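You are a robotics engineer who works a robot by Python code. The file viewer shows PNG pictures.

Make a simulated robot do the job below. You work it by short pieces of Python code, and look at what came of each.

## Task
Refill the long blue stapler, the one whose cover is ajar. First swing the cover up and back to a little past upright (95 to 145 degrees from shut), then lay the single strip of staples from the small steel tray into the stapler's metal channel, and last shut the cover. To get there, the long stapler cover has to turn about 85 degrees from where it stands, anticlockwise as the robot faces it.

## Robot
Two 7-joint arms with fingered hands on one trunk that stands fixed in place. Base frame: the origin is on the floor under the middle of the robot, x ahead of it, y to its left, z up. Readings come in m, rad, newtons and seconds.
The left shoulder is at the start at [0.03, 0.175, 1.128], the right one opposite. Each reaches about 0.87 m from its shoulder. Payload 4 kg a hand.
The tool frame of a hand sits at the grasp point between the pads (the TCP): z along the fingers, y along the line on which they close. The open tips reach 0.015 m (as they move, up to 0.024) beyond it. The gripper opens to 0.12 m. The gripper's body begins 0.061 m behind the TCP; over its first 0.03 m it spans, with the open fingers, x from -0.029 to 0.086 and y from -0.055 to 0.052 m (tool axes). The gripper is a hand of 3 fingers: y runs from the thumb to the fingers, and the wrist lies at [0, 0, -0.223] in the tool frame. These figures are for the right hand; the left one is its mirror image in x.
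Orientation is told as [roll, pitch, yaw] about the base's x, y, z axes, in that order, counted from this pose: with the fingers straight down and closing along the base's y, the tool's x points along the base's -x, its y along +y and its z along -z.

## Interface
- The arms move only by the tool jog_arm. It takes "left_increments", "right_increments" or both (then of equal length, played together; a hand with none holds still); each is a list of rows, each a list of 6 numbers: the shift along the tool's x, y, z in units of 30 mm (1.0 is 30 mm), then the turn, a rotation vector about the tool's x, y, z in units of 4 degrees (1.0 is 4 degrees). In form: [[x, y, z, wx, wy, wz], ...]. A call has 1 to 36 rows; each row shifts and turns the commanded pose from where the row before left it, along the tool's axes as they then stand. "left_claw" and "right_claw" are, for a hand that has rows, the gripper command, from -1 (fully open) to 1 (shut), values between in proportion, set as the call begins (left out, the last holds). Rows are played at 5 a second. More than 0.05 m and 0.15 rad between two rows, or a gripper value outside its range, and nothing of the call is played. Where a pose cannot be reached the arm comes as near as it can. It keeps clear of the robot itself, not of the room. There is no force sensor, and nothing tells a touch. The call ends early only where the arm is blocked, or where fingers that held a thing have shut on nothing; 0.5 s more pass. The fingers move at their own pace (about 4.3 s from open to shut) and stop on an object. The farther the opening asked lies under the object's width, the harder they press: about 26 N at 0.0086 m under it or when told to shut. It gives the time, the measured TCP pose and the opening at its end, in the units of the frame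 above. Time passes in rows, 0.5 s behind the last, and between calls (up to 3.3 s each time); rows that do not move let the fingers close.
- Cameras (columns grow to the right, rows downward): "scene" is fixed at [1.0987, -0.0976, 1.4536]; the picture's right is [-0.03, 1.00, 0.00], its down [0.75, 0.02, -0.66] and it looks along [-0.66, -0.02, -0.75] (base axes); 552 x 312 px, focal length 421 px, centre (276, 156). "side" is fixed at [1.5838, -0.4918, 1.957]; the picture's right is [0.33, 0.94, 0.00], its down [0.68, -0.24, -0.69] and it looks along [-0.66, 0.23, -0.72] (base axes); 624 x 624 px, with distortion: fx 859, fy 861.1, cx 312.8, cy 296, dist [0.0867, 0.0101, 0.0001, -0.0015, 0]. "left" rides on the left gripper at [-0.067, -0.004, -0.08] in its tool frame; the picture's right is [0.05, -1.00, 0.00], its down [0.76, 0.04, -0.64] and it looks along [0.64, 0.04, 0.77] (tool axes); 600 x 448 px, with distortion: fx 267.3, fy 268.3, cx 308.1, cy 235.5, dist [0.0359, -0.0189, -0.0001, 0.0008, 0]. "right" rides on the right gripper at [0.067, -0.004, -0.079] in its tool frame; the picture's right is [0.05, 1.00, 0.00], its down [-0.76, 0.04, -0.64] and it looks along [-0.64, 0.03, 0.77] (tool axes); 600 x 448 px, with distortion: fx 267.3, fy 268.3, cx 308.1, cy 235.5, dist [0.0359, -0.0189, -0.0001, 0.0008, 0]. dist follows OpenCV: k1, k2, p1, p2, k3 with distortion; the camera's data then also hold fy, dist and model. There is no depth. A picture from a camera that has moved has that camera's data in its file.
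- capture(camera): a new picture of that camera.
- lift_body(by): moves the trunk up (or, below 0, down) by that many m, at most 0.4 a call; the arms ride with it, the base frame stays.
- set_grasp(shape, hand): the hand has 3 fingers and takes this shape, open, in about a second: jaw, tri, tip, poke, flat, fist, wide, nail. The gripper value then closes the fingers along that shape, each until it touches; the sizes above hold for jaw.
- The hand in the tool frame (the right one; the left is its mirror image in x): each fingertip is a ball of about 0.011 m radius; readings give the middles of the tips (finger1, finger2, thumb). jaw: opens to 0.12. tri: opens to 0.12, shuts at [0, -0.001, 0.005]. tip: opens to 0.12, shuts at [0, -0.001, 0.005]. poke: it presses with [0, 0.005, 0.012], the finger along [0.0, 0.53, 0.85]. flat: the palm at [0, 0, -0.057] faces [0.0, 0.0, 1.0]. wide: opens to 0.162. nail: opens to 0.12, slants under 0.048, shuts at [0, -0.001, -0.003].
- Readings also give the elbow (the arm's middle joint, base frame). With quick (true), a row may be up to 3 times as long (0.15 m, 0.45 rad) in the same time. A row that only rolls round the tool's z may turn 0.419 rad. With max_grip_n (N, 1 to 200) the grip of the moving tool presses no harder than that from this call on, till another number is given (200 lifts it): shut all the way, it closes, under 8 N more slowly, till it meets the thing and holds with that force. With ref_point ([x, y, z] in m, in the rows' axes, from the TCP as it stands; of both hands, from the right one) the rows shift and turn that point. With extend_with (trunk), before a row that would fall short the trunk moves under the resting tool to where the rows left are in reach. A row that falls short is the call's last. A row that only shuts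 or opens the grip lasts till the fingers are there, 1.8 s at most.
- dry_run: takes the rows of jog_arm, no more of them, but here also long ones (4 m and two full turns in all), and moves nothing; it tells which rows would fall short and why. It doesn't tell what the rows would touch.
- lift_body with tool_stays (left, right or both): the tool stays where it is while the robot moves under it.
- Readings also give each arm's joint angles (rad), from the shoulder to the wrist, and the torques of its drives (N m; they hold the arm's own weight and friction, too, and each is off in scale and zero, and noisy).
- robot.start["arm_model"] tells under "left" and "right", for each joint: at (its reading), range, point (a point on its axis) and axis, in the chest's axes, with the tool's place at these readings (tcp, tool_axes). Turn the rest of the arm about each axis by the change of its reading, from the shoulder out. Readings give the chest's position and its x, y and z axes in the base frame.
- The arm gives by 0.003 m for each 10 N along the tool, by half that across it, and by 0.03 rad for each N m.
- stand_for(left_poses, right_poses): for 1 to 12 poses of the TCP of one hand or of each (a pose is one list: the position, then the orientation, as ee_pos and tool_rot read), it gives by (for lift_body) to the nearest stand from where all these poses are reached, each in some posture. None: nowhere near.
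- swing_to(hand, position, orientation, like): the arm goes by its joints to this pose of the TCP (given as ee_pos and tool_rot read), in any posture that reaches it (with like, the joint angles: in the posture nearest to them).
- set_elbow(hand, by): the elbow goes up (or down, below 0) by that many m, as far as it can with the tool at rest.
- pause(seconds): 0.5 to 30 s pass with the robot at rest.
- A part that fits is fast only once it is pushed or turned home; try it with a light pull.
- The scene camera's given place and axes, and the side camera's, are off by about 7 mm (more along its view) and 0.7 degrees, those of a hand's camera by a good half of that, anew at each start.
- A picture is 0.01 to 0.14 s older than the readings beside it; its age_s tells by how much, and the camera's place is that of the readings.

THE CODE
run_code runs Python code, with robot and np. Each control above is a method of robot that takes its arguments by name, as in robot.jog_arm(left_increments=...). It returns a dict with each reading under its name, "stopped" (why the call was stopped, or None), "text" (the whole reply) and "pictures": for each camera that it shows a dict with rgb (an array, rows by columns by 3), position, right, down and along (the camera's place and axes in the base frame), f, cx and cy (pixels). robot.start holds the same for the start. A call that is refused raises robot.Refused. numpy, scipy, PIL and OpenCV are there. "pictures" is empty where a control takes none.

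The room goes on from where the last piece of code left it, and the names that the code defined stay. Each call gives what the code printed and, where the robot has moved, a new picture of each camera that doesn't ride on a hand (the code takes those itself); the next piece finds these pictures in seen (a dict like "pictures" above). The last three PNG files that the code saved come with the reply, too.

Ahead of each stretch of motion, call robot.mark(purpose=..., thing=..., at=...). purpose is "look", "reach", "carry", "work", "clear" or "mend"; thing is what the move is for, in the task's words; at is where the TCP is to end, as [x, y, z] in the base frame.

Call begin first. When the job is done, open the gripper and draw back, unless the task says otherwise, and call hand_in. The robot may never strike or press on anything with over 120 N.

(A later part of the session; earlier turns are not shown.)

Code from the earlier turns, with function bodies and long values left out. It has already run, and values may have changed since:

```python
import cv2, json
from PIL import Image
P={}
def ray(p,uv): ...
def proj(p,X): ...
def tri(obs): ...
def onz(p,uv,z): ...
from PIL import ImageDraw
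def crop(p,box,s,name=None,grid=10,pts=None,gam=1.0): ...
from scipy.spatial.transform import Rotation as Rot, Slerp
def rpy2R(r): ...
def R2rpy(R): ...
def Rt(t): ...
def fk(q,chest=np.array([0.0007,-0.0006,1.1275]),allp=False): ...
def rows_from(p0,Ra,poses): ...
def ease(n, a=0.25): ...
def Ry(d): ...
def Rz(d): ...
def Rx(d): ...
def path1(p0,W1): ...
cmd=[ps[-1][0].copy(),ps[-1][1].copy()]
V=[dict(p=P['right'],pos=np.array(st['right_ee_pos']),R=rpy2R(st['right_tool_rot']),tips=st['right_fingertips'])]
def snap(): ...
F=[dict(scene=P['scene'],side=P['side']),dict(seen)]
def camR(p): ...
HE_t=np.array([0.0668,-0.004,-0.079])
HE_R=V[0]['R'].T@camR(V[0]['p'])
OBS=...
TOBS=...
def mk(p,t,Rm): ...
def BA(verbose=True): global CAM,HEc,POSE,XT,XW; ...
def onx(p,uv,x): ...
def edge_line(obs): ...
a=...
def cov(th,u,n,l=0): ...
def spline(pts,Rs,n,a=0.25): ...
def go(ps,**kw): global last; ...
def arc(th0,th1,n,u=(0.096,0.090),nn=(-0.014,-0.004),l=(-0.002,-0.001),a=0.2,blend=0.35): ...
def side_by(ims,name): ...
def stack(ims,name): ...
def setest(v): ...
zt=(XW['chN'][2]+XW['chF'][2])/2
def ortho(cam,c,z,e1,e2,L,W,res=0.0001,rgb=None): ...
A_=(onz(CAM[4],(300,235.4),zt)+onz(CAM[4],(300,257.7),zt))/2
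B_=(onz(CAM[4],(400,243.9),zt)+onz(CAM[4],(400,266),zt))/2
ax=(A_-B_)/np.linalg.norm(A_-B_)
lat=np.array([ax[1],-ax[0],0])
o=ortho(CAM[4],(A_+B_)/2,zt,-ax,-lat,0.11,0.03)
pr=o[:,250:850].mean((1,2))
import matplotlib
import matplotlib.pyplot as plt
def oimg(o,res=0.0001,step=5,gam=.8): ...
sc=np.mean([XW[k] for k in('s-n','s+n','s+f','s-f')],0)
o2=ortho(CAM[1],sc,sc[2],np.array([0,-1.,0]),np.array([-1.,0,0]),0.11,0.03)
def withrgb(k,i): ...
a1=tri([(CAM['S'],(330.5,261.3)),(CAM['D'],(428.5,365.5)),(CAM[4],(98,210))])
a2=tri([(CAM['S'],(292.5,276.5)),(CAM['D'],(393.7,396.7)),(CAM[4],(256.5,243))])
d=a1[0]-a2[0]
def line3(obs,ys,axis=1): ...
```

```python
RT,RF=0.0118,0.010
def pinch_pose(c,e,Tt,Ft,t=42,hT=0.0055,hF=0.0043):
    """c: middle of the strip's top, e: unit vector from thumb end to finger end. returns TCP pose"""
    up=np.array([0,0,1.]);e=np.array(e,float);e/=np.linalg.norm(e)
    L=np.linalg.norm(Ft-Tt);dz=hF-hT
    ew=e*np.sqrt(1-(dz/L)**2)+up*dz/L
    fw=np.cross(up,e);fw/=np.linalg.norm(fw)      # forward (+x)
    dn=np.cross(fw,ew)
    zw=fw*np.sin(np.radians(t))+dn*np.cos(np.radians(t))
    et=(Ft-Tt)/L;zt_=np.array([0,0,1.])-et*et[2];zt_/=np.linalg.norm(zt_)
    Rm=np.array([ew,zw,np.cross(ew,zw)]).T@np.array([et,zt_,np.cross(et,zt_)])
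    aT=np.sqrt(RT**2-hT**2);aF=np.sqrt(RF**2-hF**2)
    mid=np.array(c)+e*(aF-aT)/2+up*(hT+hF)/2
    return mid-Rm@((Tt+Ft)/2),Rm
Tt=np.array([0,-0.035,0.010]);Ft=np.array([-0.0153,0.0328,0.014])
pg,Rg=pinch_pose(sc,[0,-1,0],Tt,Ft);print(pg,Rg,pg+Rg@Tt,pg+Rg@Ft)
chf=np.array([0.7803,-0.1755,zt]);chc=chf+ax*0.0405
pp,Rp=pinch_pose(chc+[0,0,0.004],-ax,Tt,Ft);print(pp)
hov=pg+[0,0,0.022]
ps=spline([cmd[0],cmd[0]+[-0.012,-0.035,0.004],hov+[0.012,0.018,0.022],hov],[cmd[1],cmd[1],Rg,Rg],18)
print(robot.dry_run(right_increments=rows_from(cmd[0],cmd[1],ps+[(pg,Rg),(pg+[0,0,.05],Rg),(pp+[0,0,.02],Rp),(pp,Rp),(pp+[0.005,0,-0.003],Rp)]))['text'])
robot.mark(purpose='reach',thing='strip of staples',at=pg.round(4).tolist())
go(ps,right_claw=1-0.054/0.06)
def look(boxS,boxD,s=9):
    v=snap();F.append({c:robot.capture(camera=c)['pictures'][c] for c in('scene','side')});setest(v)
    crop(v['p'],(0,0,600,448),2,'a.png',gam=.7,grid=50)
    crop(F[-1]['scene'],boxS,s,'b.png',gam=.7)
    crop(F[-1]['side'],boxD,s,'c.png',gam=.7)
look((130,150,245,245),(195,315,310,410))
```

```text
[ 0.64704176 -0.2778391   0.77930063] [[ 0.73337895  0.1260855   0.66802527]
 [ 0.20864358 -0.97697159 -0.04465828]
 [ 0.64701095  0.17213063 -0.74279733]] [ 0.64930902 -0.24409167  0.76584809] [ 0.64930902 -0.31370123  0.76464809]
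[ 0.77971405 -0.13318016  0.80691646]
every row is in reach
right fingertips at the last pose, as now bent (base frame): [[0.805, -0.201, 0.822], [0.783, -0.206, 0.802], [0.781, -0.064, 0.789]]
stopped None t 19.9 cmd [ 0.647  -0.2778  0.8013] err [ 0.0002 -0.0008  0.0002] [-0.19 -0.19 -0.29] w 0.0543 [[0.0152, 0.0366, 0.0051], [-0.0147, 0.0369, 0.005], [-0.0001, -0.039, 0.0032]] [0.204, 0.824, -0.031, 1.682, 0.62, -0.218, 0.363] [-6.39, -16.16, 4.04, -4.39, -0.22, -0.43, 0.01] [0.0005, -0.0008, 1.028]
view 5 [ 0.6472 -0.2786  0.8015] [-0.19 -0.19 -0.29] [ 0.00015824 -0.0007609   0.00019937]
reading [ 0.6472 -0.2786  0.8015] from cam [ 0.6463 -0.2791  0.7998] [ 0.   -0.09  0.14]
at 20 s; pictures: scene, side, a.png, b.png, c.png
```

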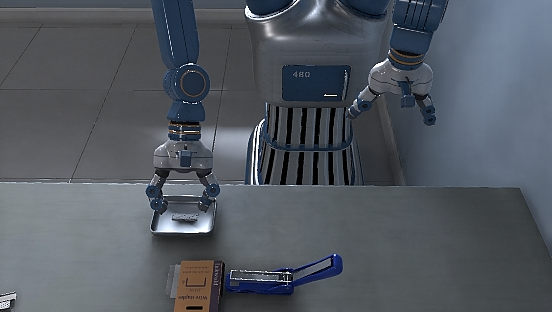

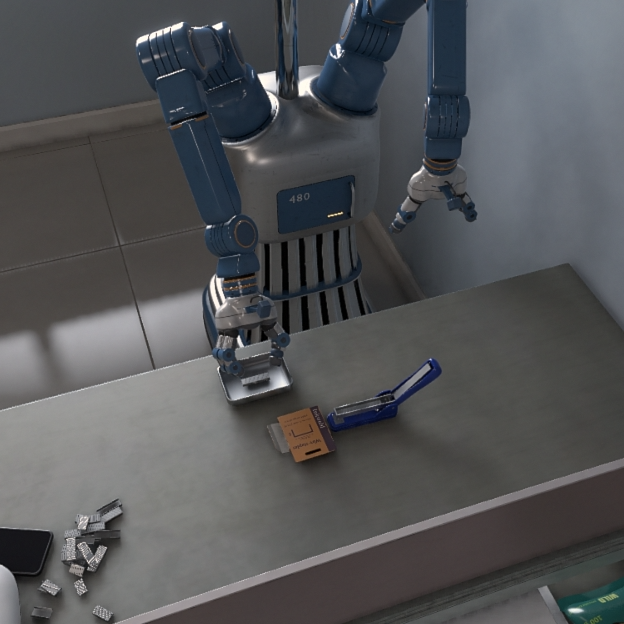

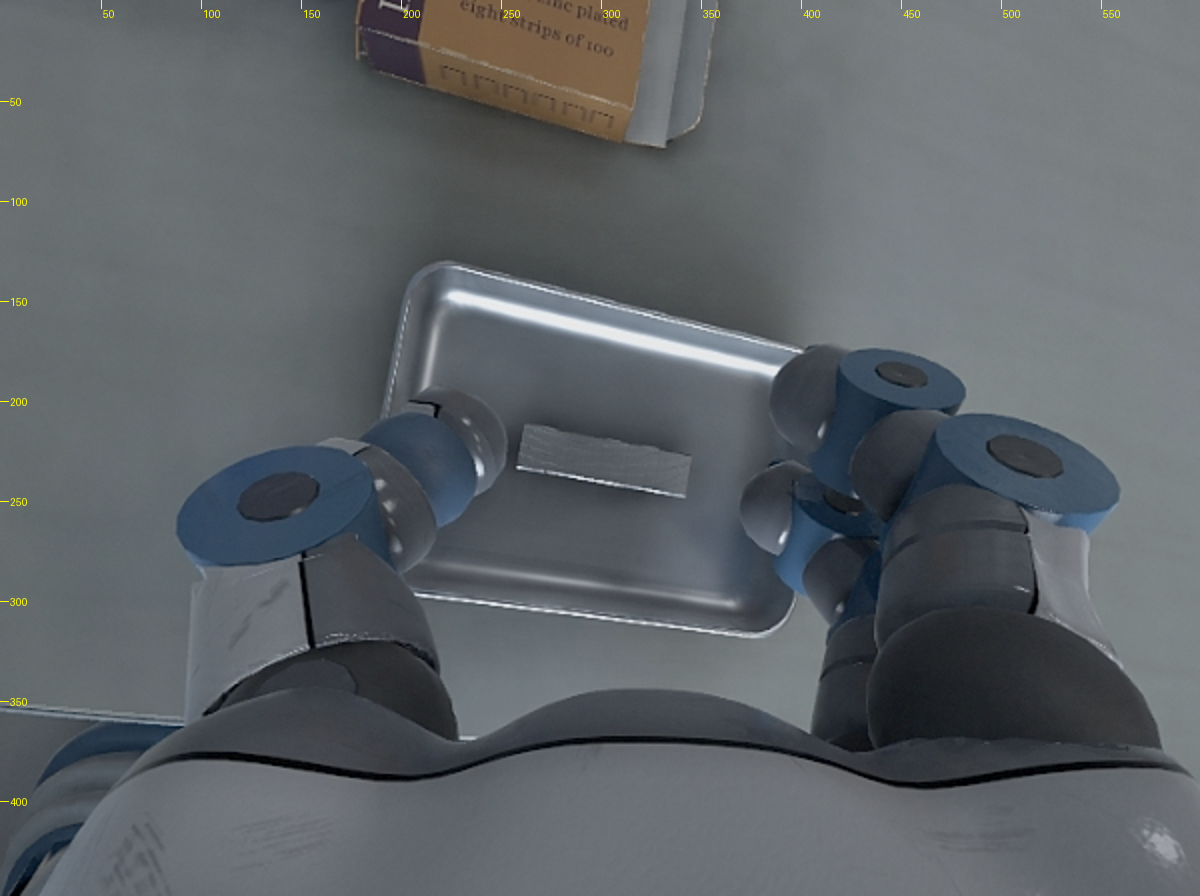

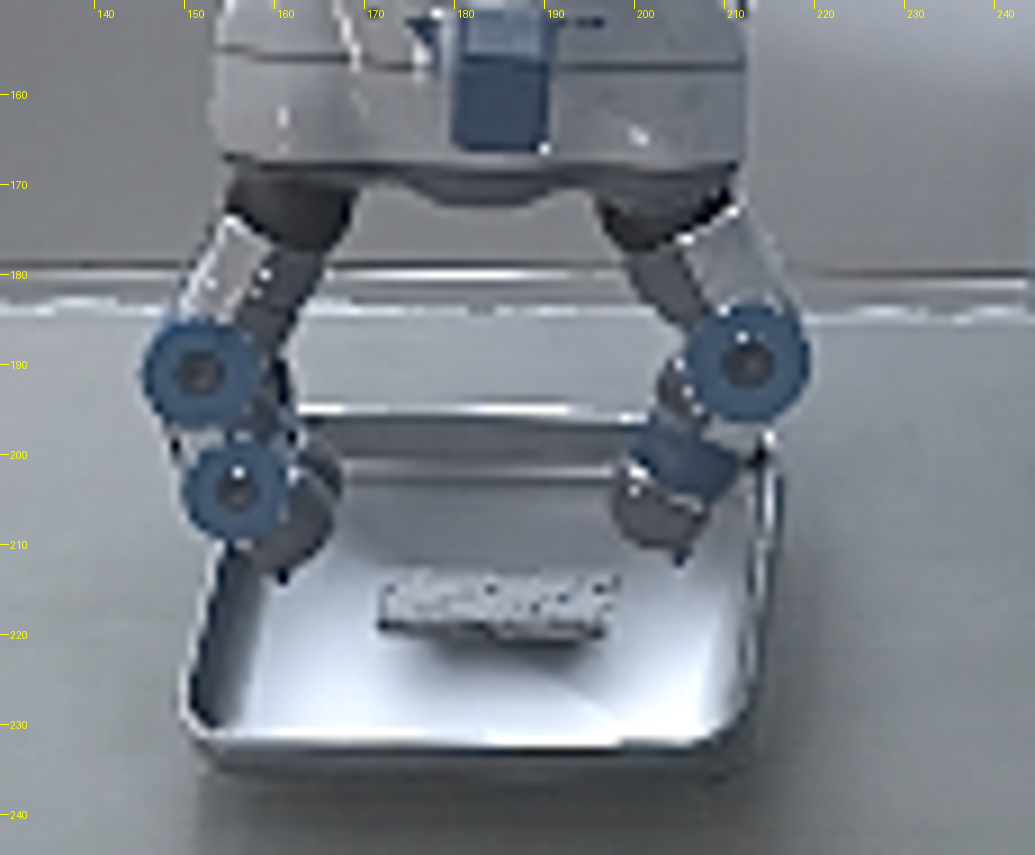

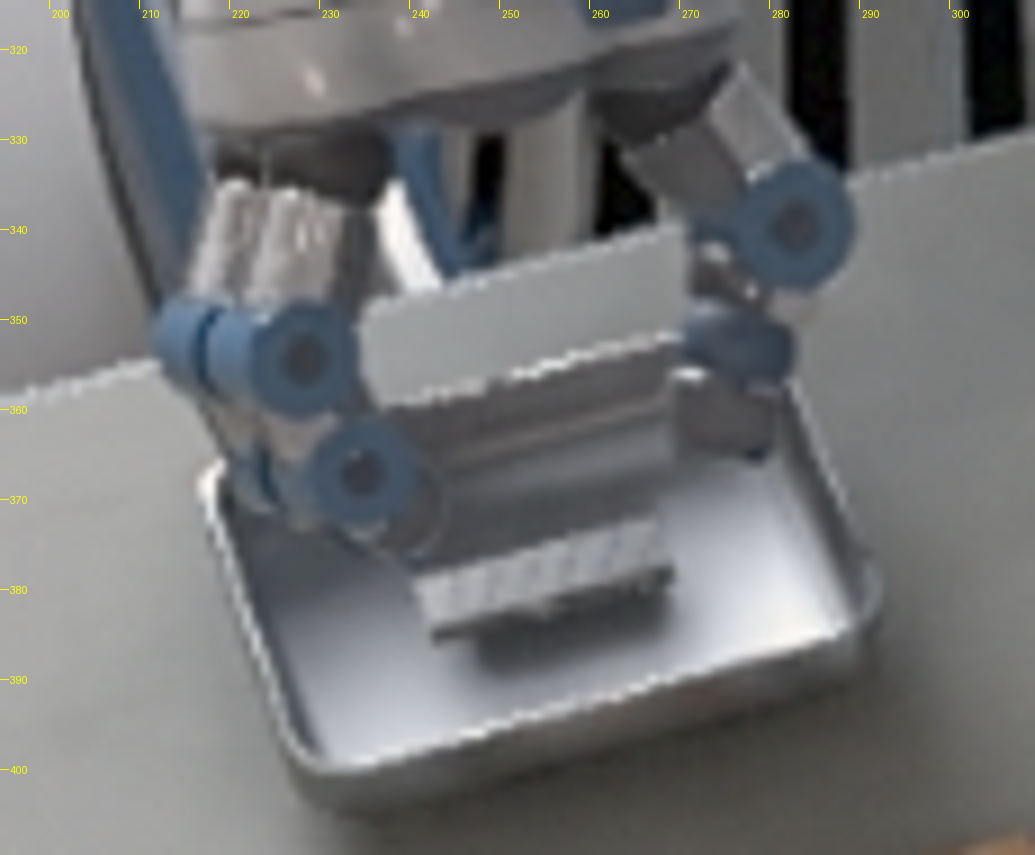

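```python
stack([crop(V[5]['p'],(185,185,305,260),10,gam=.7,grid=5),crop(V[5]['p'],(305,205,425,285),10,gam=.7,grid=5)],'a.png')
ims=[crop(F[0]['scene'],(80,45,112,77),16,gam=.6,grid=4),crop(F[0]['scene'],(162,45,194,77),16,gam=.6,grid=4),crop(F[0]['scene'],(428,58,460,90),16,gam=.6,grid=4)]
side_by(ims,'t1.png')
ims=[crop(F[0]['side'],(136,214,168,246),16,gam=.6,grid=4),crop(F[1]['side'],(384,206,416,238),16,gam=.6,grid=4),crop(F[1]['scene'],(342,96,374,128),16,gam=.6,grid=4)]
side_by(ims,'t2.png')
stack([Image.open('t1.png'),Image.open('t2.png')],'b.png')
ims=[crop(F[4]['side'],(322,372,354,404),16,gam=.6,grid=4),crop(F[3]['side'],(356,358,388,390),16,gam=.6,grid=4),crop(F[2]['scene'],(134,246,166,278),16,gam=.6,grid=4)]
side_by(ims,'t1.png')
ims=[crop(F[5]['scene'],(144,190,176,222),16,gam=.6,grid=4),crop(F[5]['scene'],(188,190,220,222),16,gam=.6,grid=4),crop(F[5]['side'],(260,344,292,376),16,gam=.6,grid=4)]
side_by(ims,'t2.png')
stack([Image.open('t1.png'),Image.open('t2.png')],'c.png')
import os;os.remove('t1.png');os.remove('t2.png')
```

```text
at 20 s; pictures: a.png, b.png, c.png
```

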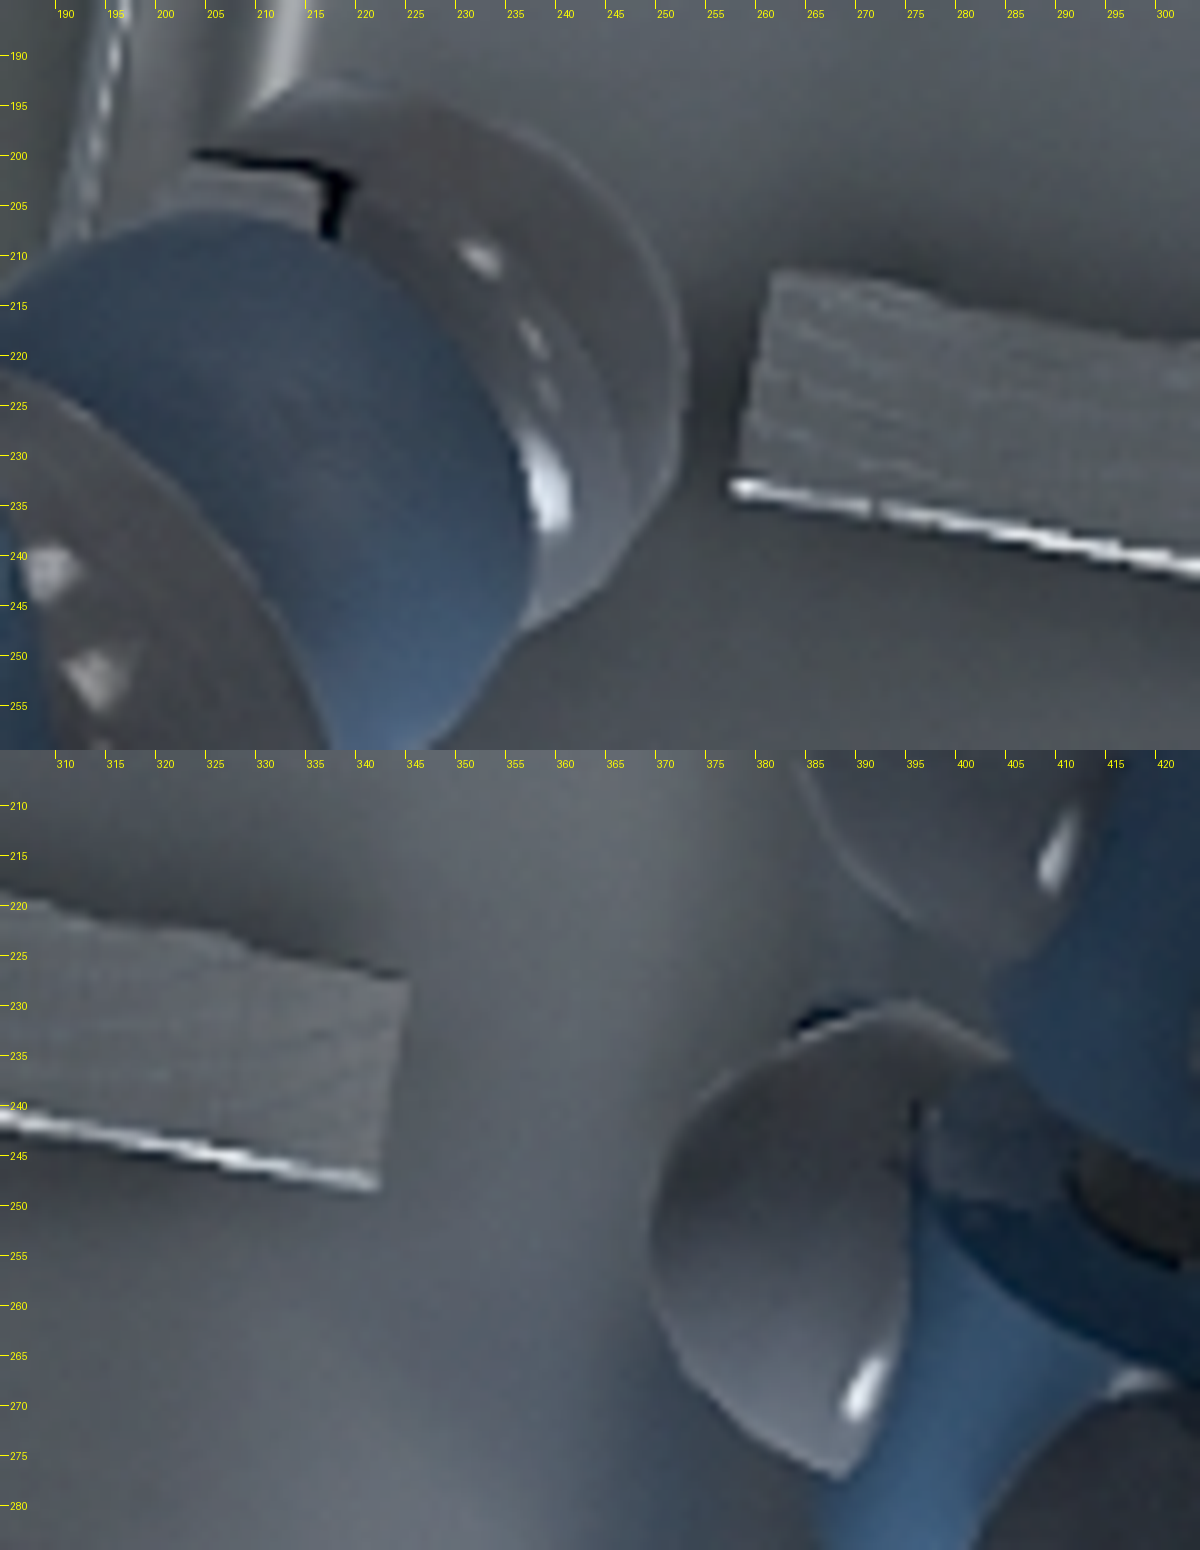

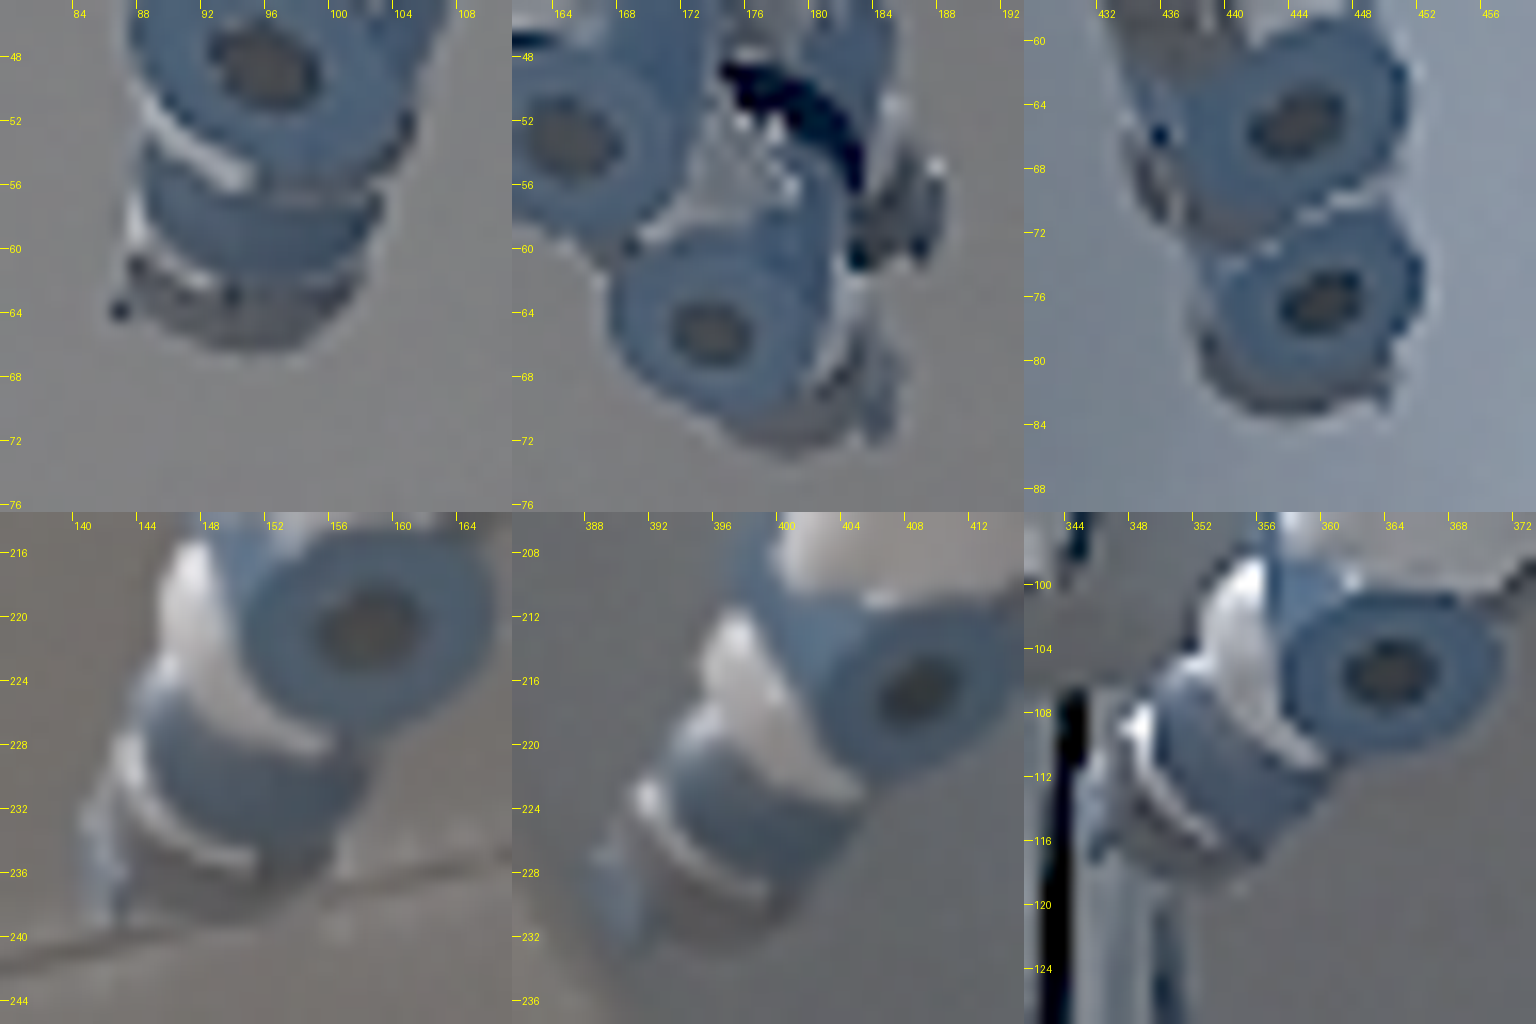

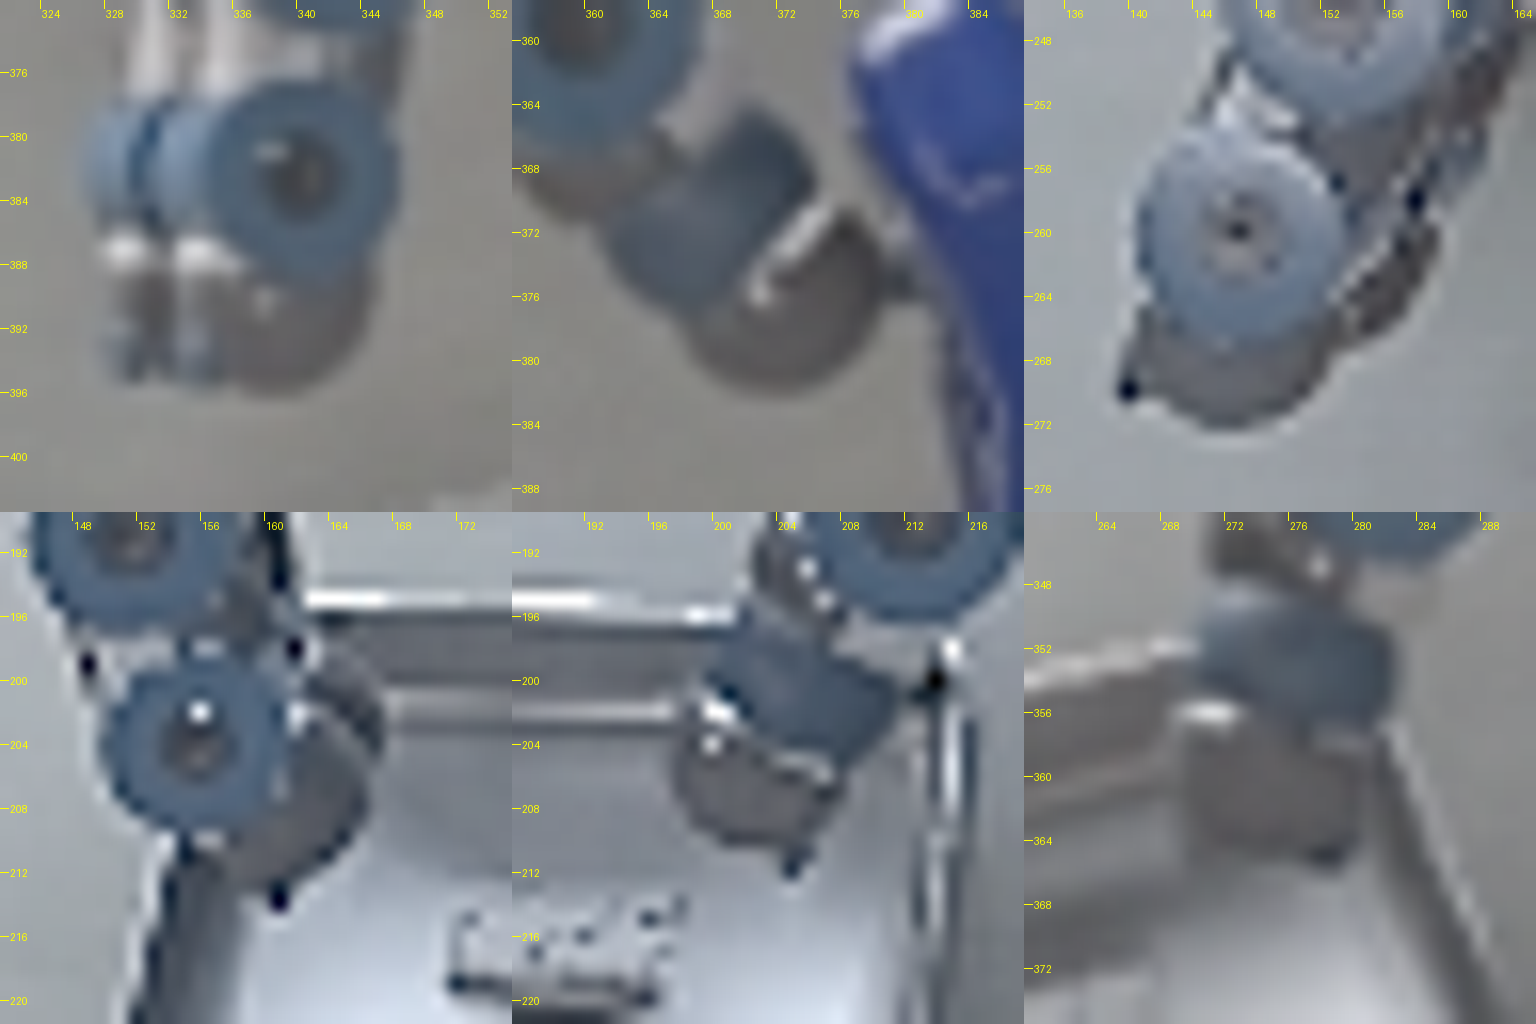

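```python
def ballfit(pts,cam=None):
    cam=cam or CAM['H']
    Dd=np.array([ray(cam,uv)[1] for uv in pts]);w=np.linalg.lstsq(Dd,np.ones(len(Dd)),rcond=None)[0]
    c=1/np.linalg.norm(w);d=w*c
    return proj(cam,cam['position']+d*.1)[0],np.sqrt(1-c*c),(np.arccos(Dd@d)-np.arccos(c))*267
tips=np.array(V[5]['tips'])
for nm,i,pts_ in [('th',2,[(209,196),(217,192.6),(225,194),(233,196.6),(241,200.5),(247,206),(251,212),(253.3,220),(252.5,231),(249,237.5),(244,244)]),
  ('f2',1,[(405,235.3),(395,229.5),(385,233),(376,238.6),(371,245),(369.3,253),(370,260),(373,267),(380,273.5),(388,277.5)])]:
    uv,s,e=ballfit(pts_);print(nm,uv,s*np.linalg.norm(tips[i]-CAM['H']['position']),e.round(1),'pred',proj(CAM['H'],tips[i]))
    TOBS[nm+'5']={'H':tuple(uv),'prior':(tips[i],0.0005)}
TOBS['th5'].update({('S',5):(203,205),('D',5):(275,359.4)})
TOBS['f1D5']={'H':(450.5,187),('S',5):(155.8,204),('D',5):(234.8,367)}
TOBS['f1M5']={'H':(512,227.5),('S',5):(151.7,190.8),('D',5):(228.3,354.3)}
TOBS['thK'].update({('S',5):(212.6,189.7),('D',5):(283,339.6)})
for k,uv in {'s+f':(261.6,211.2),'s+n':(257.6,233.6),'s-f':(345.3,227.5),'s-n':(342.3,248.6)}.items():OBS[k][5]=uv
BA()
sc=np.mean([XW[k] for k in('s-n','s+n','s+f','s-f')],0);print(sc)
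o,d=ray(CAM['H'],(383.5,232.3))
for zz in (0.0115,0.012,0.0125,0.013):
    print((o+d*(tips[1][2]+zz-o[2])/d[2]-tips[1]).round(4))
for nm,uv,i in [('f1',(160.8,214.4),0),('th',(205,212.4),2)]:
    o,d=ray(CAM['S'],uv);t_,R_=POSE[5];o=R_.T@(o-t_);d=R_.T@d
    print(nm,(o+d*(tips[i][0]+0.005-o[0])/d[0]-tips[i]).round(4),d)
```

```text
th [223.01416364 223.29625096] 0.012489171163595957 [-0.1  1.  -0.3 -0.9 -0.4 -0.   0.4  0.5  0.4 -0.3 -0.3] pred [[224.84470288 219.98192062]]
f2 [393.06772448 254.42062857] 0.01097527446850108 [-1.1  1.6 -0.5 -0.4  0.1 -0.1 -0.   0.2 -0.1  0.3] pred [[391.26260447 250.39617578]]
symA [ 0.7943 -0.2538  0.7668] {'S': [-0.3, 0.0], 'D': [0.1, -0.1], 0: [-0.0, -0.2], 1: [-0.3, 0.0], 2: [-0.0, -0.0], 3: [0.1, -0.2]}
symB [ 0.7936 -0.222   0.7667] {'S': [0.1, -0.0], 'D': [0.1, -0.0], 0: [-0.4, 0.1], 1: [-0.1, 0.0], 2: [-0.1, -0.0], 3: [0.0, 0.1]}
slot [ 0.8318 -0.2342  0.7667] {'S': [0.1, -0.0], 'D': [0.0, -0.0], 0: [-0.2, 0.1], 1: [-0.1, 0.0], 2: [0.1, 0.1], 3: [-0.1, -0.0]}
chN [ 0.7737 -0.1763  0.7843] {'S': [0.2, 0.3], 'D': [-0.3, -0.1], 0: [0.4, 0.1], 1: [0.2, 0.0], 2: [0.0, 0.6], 3: [-0.1, -0.3], 4: [0.2, -0.3]}
chF [ 0.7882 -0.1768  0.785 ] {'S': [-0.0, -0.1], 'D': [0.2, 0.3], 0: [-0.2, -0.2], 1: [-0.1, -0.3], 2: [0.0, -0.3], 3: [-0.2, 0.5], 4: [0.2, 0.2]}
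s-n [ 0.6432 -0.3049  0.7614] {'S': [0.1, 0.1], 'D': [0.1, 0.1], 0: [0.4, -0.0], 1: [0.6, 0.2], 5: [0.0, -0.1]}
s+n [ 0.6432 -0.2548  0.7608] {'S': [-0.5, -0.0], 'D': [0.0, 0.1], 0: [-0.0, 0.0], 1: [-0.1, 0.0], 5: [-0.3, 0.0]}
s+f [ 0.6558 -0.2548  0.7606] {'S': [-0.3, -0.1], 'D': [0.2, 0.1], 0: [-0.1, 0.1], 1: [0.2, 0.0], 5: [-0.4, 0.1]}
s-f [ 0.6558 -0.3048  0.761 ] {'S': [-0.0, 0.1], 'D': [-0.1, -0.0], 0: [0.0, 0.0], 1: [-0.1, 0.3], 5: [0.1, -0.2]}
flapF [ 0.81   -0.2809  0.754 ] {'S': [0.1, -0.0], 0: [0.1, 0.1], 1: [0.2, -0.0], 'D': [-0.3, 0.1], 2: [-0.3, 0.1], 3: [-0.0, -0.2]}
pinF [ 0.8017 -0.0805  0.7795] {'S': [0.1, 0.1], 'D': [-0.1, -0.1]}
thK [ 0.0131 -0.0553 -0.0285] {'H': [-0.2, 0.3], ('S', 1): [-0.0, -0.2], ('D', 1): [-0.1, -0.2], ('S', 2): [0.0, 0.2], ('D', 2): [-0.1, 0.0], ('S', 3): [-0.3, 0.2], ('D', 3): [0.0, -0.0], ('S', 4): [0.2, 0.1], ('D', 4): [0.1, 0.0], ('S', 5): [0.1, 0.2], ('D', 5): [-0.1, 0.0]}
f1M [ 0.0267  0.0575 -0.0299] {'H': [-0.0, 0.1], ('S', 1): [0.0, -0.3], ('D', 1): [-0.4, 0.1], ('S', 4): [-0.0, 0.0], ('D', 4): [0.4, 0.1]}
f1D [ 0.0257  0.0672 -0.0066] {'H': [0.1, 0.3], ('S', 1): [-0.1, -0.2], ('D', 1): [0.0, 0.1], ('S', 4): [-0.0, 0.2], ('D', 4): [0.2, -0.1]}
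thB [ 0.0002 -0.0719  0.0034] {('S', 1): [0.4, 0.1], ('D', 1): [0.1, -0.1], ('S', 3): [0.3, -0.4], ('D', 3): [-0.1, -0.2], ('S', 4): [-0.4, -0.2], ('D', 4): [-0.2, 0.2]}
f1B [0.0151 0.0708 0.0044] {('S', 1): [0.3, 0.3]}
th5 [-0.0003 -0.0394  0.0033] {'H': [1.6, -0.9], ('S', 5): [0.2, -0.2], ('D', 5): [-0.0, -0.5]}
f25 [-0.0149  0.0375  0.0045] {'H': [-1.0, -1.1]}
f1D5 [ 0.0259  0.0457 -0.0038] {'H': [-0.1, -0.0], ('S', 5): [-0.1, -0.1], ('D', 5): [0.1, 0.1]}
f1M5 [ 0.0268  0.0532 -0.0277] {'H': [0.1, 0.1], ('S', 5): [-0.0, 0.1], ('D', 5): [0.1, -0.0]}
he [ 4.28 -2.88 -9.63  0.33  0.28 -0.18]
S,D [ 1.93  7.43 -0.42 -0.33  0.1  -0.55  5.7   0.83  2.81 -0.2   0.08  0.15]
[[ 0.02  0.19 -0.02  0.07  0.   -0.03]
 [ 0.23 -0.87 -0.04 -0.09  0.04 -0.01]
 [-1.02  0.24 -0.04  0.03  0.04  0.04]
 [ 0.63  0.33 -0.25 -0.01 -0.03 -0.01]
 [-0.41 -0.57  0.55 -0.02 -0.05 -0.04]
 [ 0.29  0.41 -0.16  0.03 -0.02  0.01]]
sd he [0.72 0.57 0.55 0.16 0.15 0.15] pts [0.52 0.46 0.82 0.52 0.45 0.82 0.57 0.49 0.81 0.5  0.44 0.78 0.51 0.45
 0.78 0.49 0.53 0.9 ]
[ 0.64950703 -0.27984449  0.76096128]
[ 0.0027 -0.0017  0.0115]
[ 0.0023 -0.0015  0.012 ]
[ 0.002  -0.0013  0.0125]
[ 0.0016 -0.0011  0.013 ]
f1 [0.005  0.0002 0.0119] [-0.96460565  0.06435451  0.25572337]
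th [ 0.005  -0.0041  0.0135] [-0.96735596 -0.03463992  0.25104286]
at 20 s; pictures: none, as the robot has not moved
```

```python
print('box bottom',line3([(1,[(230,148),(300,150.3)]),(5,[(215,46.5),(308,69.5)]),(0,[(341,230.2),(372,231.2)])],[-0.24]), onx(CAM[5],(260,57.5),0.7480),onx(CAM[1],(265,149.2),0.7480), onz(CAM[1],(265,139.7),0.7667))
RT,RF=0.0118,0.0102
Tt=np.array([-0.0004,-0.0351,0.0032]);Ft=np.array([-0.0150,0.0332,0.0045])
hT,hF,dl=0.0058,0.0045,0.0018
pg,Rg=pinch_pose(sc+[-dl,0,0],[0,-1,0],Tt,Ft,42,hT,hF)
def corr(p,Rm,i):
    # command that should bring the true pose to (p,Rm), from the error seen in view i
    return p+(cmd[0]-POSE[i][0]), (cmd[1]@POSE[i][1].T)@Rm
print(pg,cmd[0]-POSE[5][0])
p1,R1=corr(pg+[0,0,0.003],Rg,5)
def line(p,Rm,n,a=0.3):
    sl=Slerp([0,1],Rot.from_matrix([cmd[1],Rm]))
    return [(cmd[0]+(p-cmd[0])*s,sl(min(s,1)).as_matrix()) for s in ease(n,a)]
robot.mark(purpose='reach',thing='strip of staples',at=pg.round(4).tolist())
go(line(p1,R1,6))
look((130,160,245,255),(195,320,310,415))
```

```text
box bottom [(array([ 0.7478, -0.24  ,  0.749 ]), array([ 0.1, -0.3, -0.2]))] [ 0.748      -0.23868159  0.74812913] [ 0.748      -0.23857178  0.74867993] [ 0.74617938 -0.2407904   0.7667    ]
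[ 0.65088317 -0.27868054  0.77414645] [-4.52603242e-04  3.52407201e-04 -4.36689501e-05]
stopped None t 21.3 cmd [ 0.6504 -0.2783  0.7771] err [-0.     -0.0001  0.0008] [-0.23 -0.26 -0.3 ] w 0.0545 [[0.0152, 0.0366, 0.0051], [-0.0147, 0.0369, 0.005], [-0.0001, -0.039, 0.0032]] [0.3, 0.88, 0.056, 1.641, 0.545, -0.211, 0.377] [-6.09, -15.86, 4.38, -3.53, -0.3, -0.29, 0.04] [0.0004, -0.0008, 1.028]
view 6 [ 0.6504 -0.2784  0.7779] [-0.23 -0.26 -0.3 ] [-3.05662488e-05 -7.18633123e-05  7.97223625e-04]
reading [ 0.6504 -0.2784  0.7779] from cam [ 0.6487 -0.2787  0.7757] [-0.14  0.01 -0.05]
at 21 s; pictures: scene, side, a.png, b.png, c.png
```

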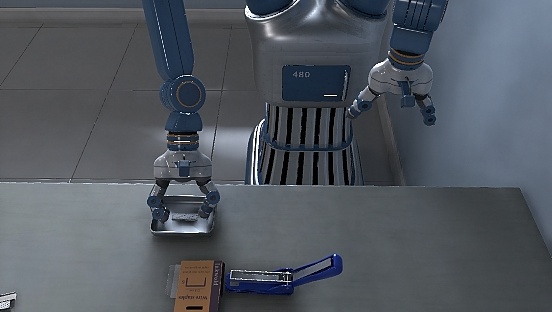

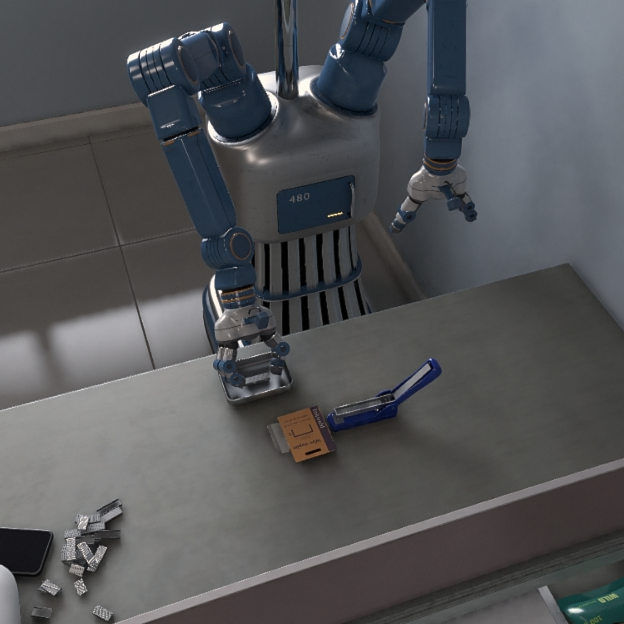

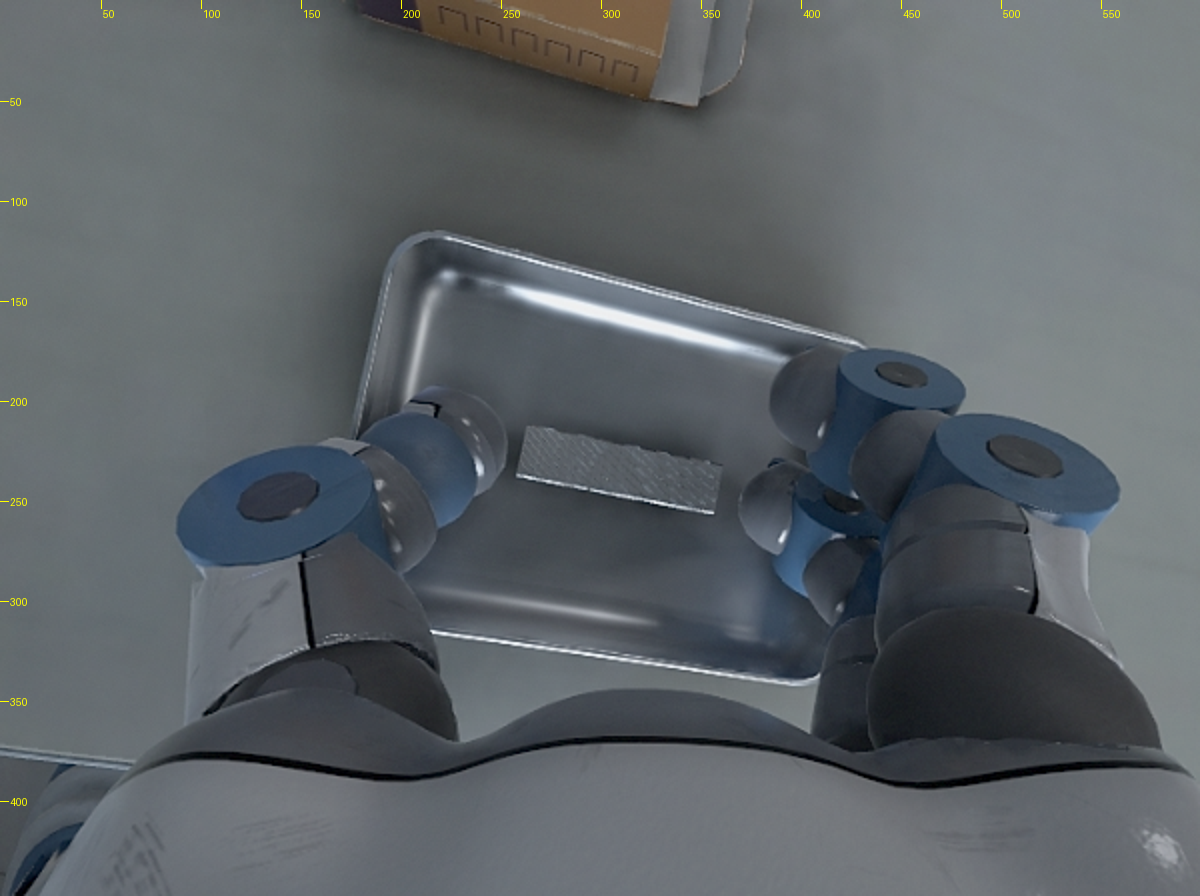

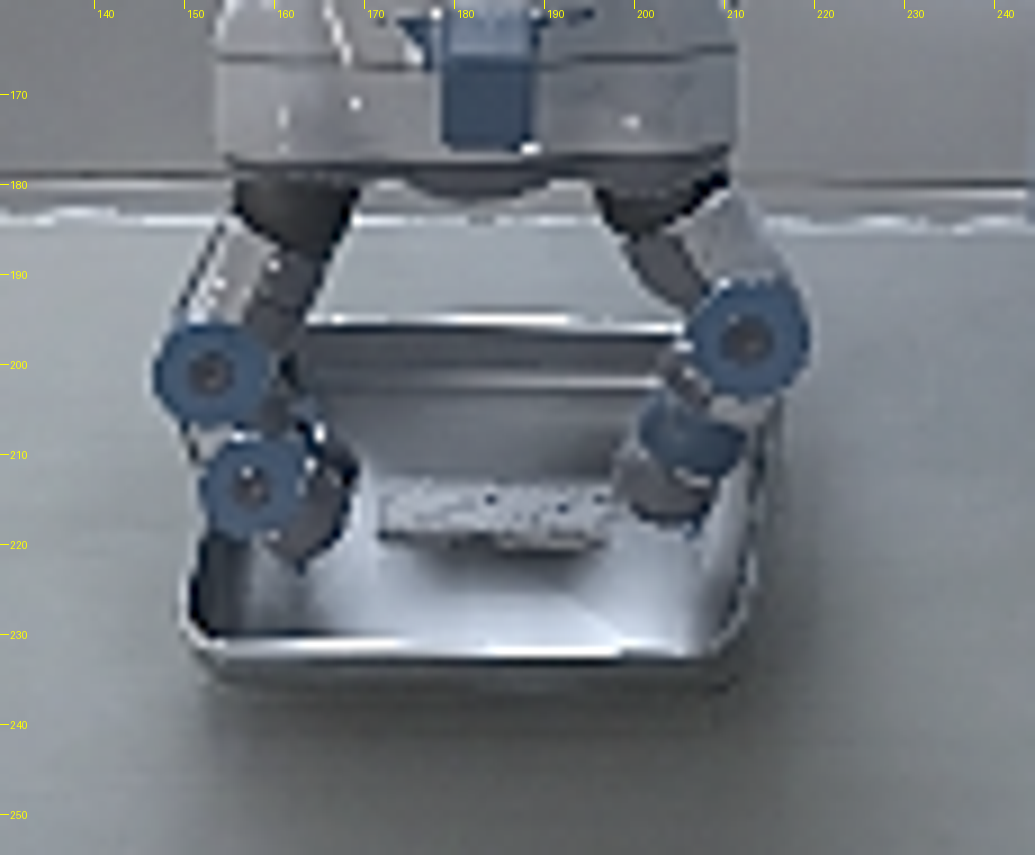

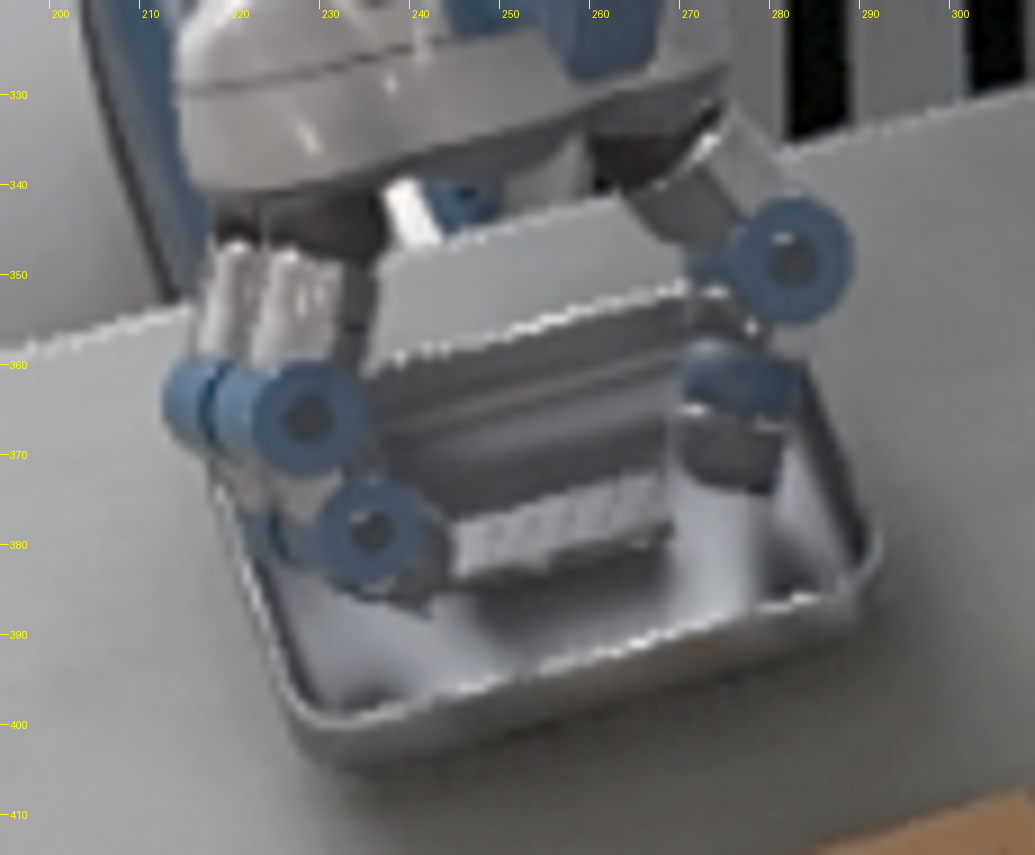

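```python
pr_=proj(mk(V[6]['p'],V[6]['pos']+V[6]['R']@CAM['H']['position'],V[6]['R']@camR(CAM['H'])),np.array([XW[k] for k in('s+f','s+n','s-f','s-n')]));print(pr_)
side_by([crop(V[6]['p'],(245,203,285,250),16,gam=.7,grid=5),crop(V[6]['p'],(335,220,375,267),16,gam=.7,grid=5)],'a.png')
```

```text
[[263.3218797  211.42621612]
 [258.13202188 237.59417033]
 [361.99165356 232.05291558]
 [357.99053246 257.02433455]]
at 21 s; pictures: a.png
```

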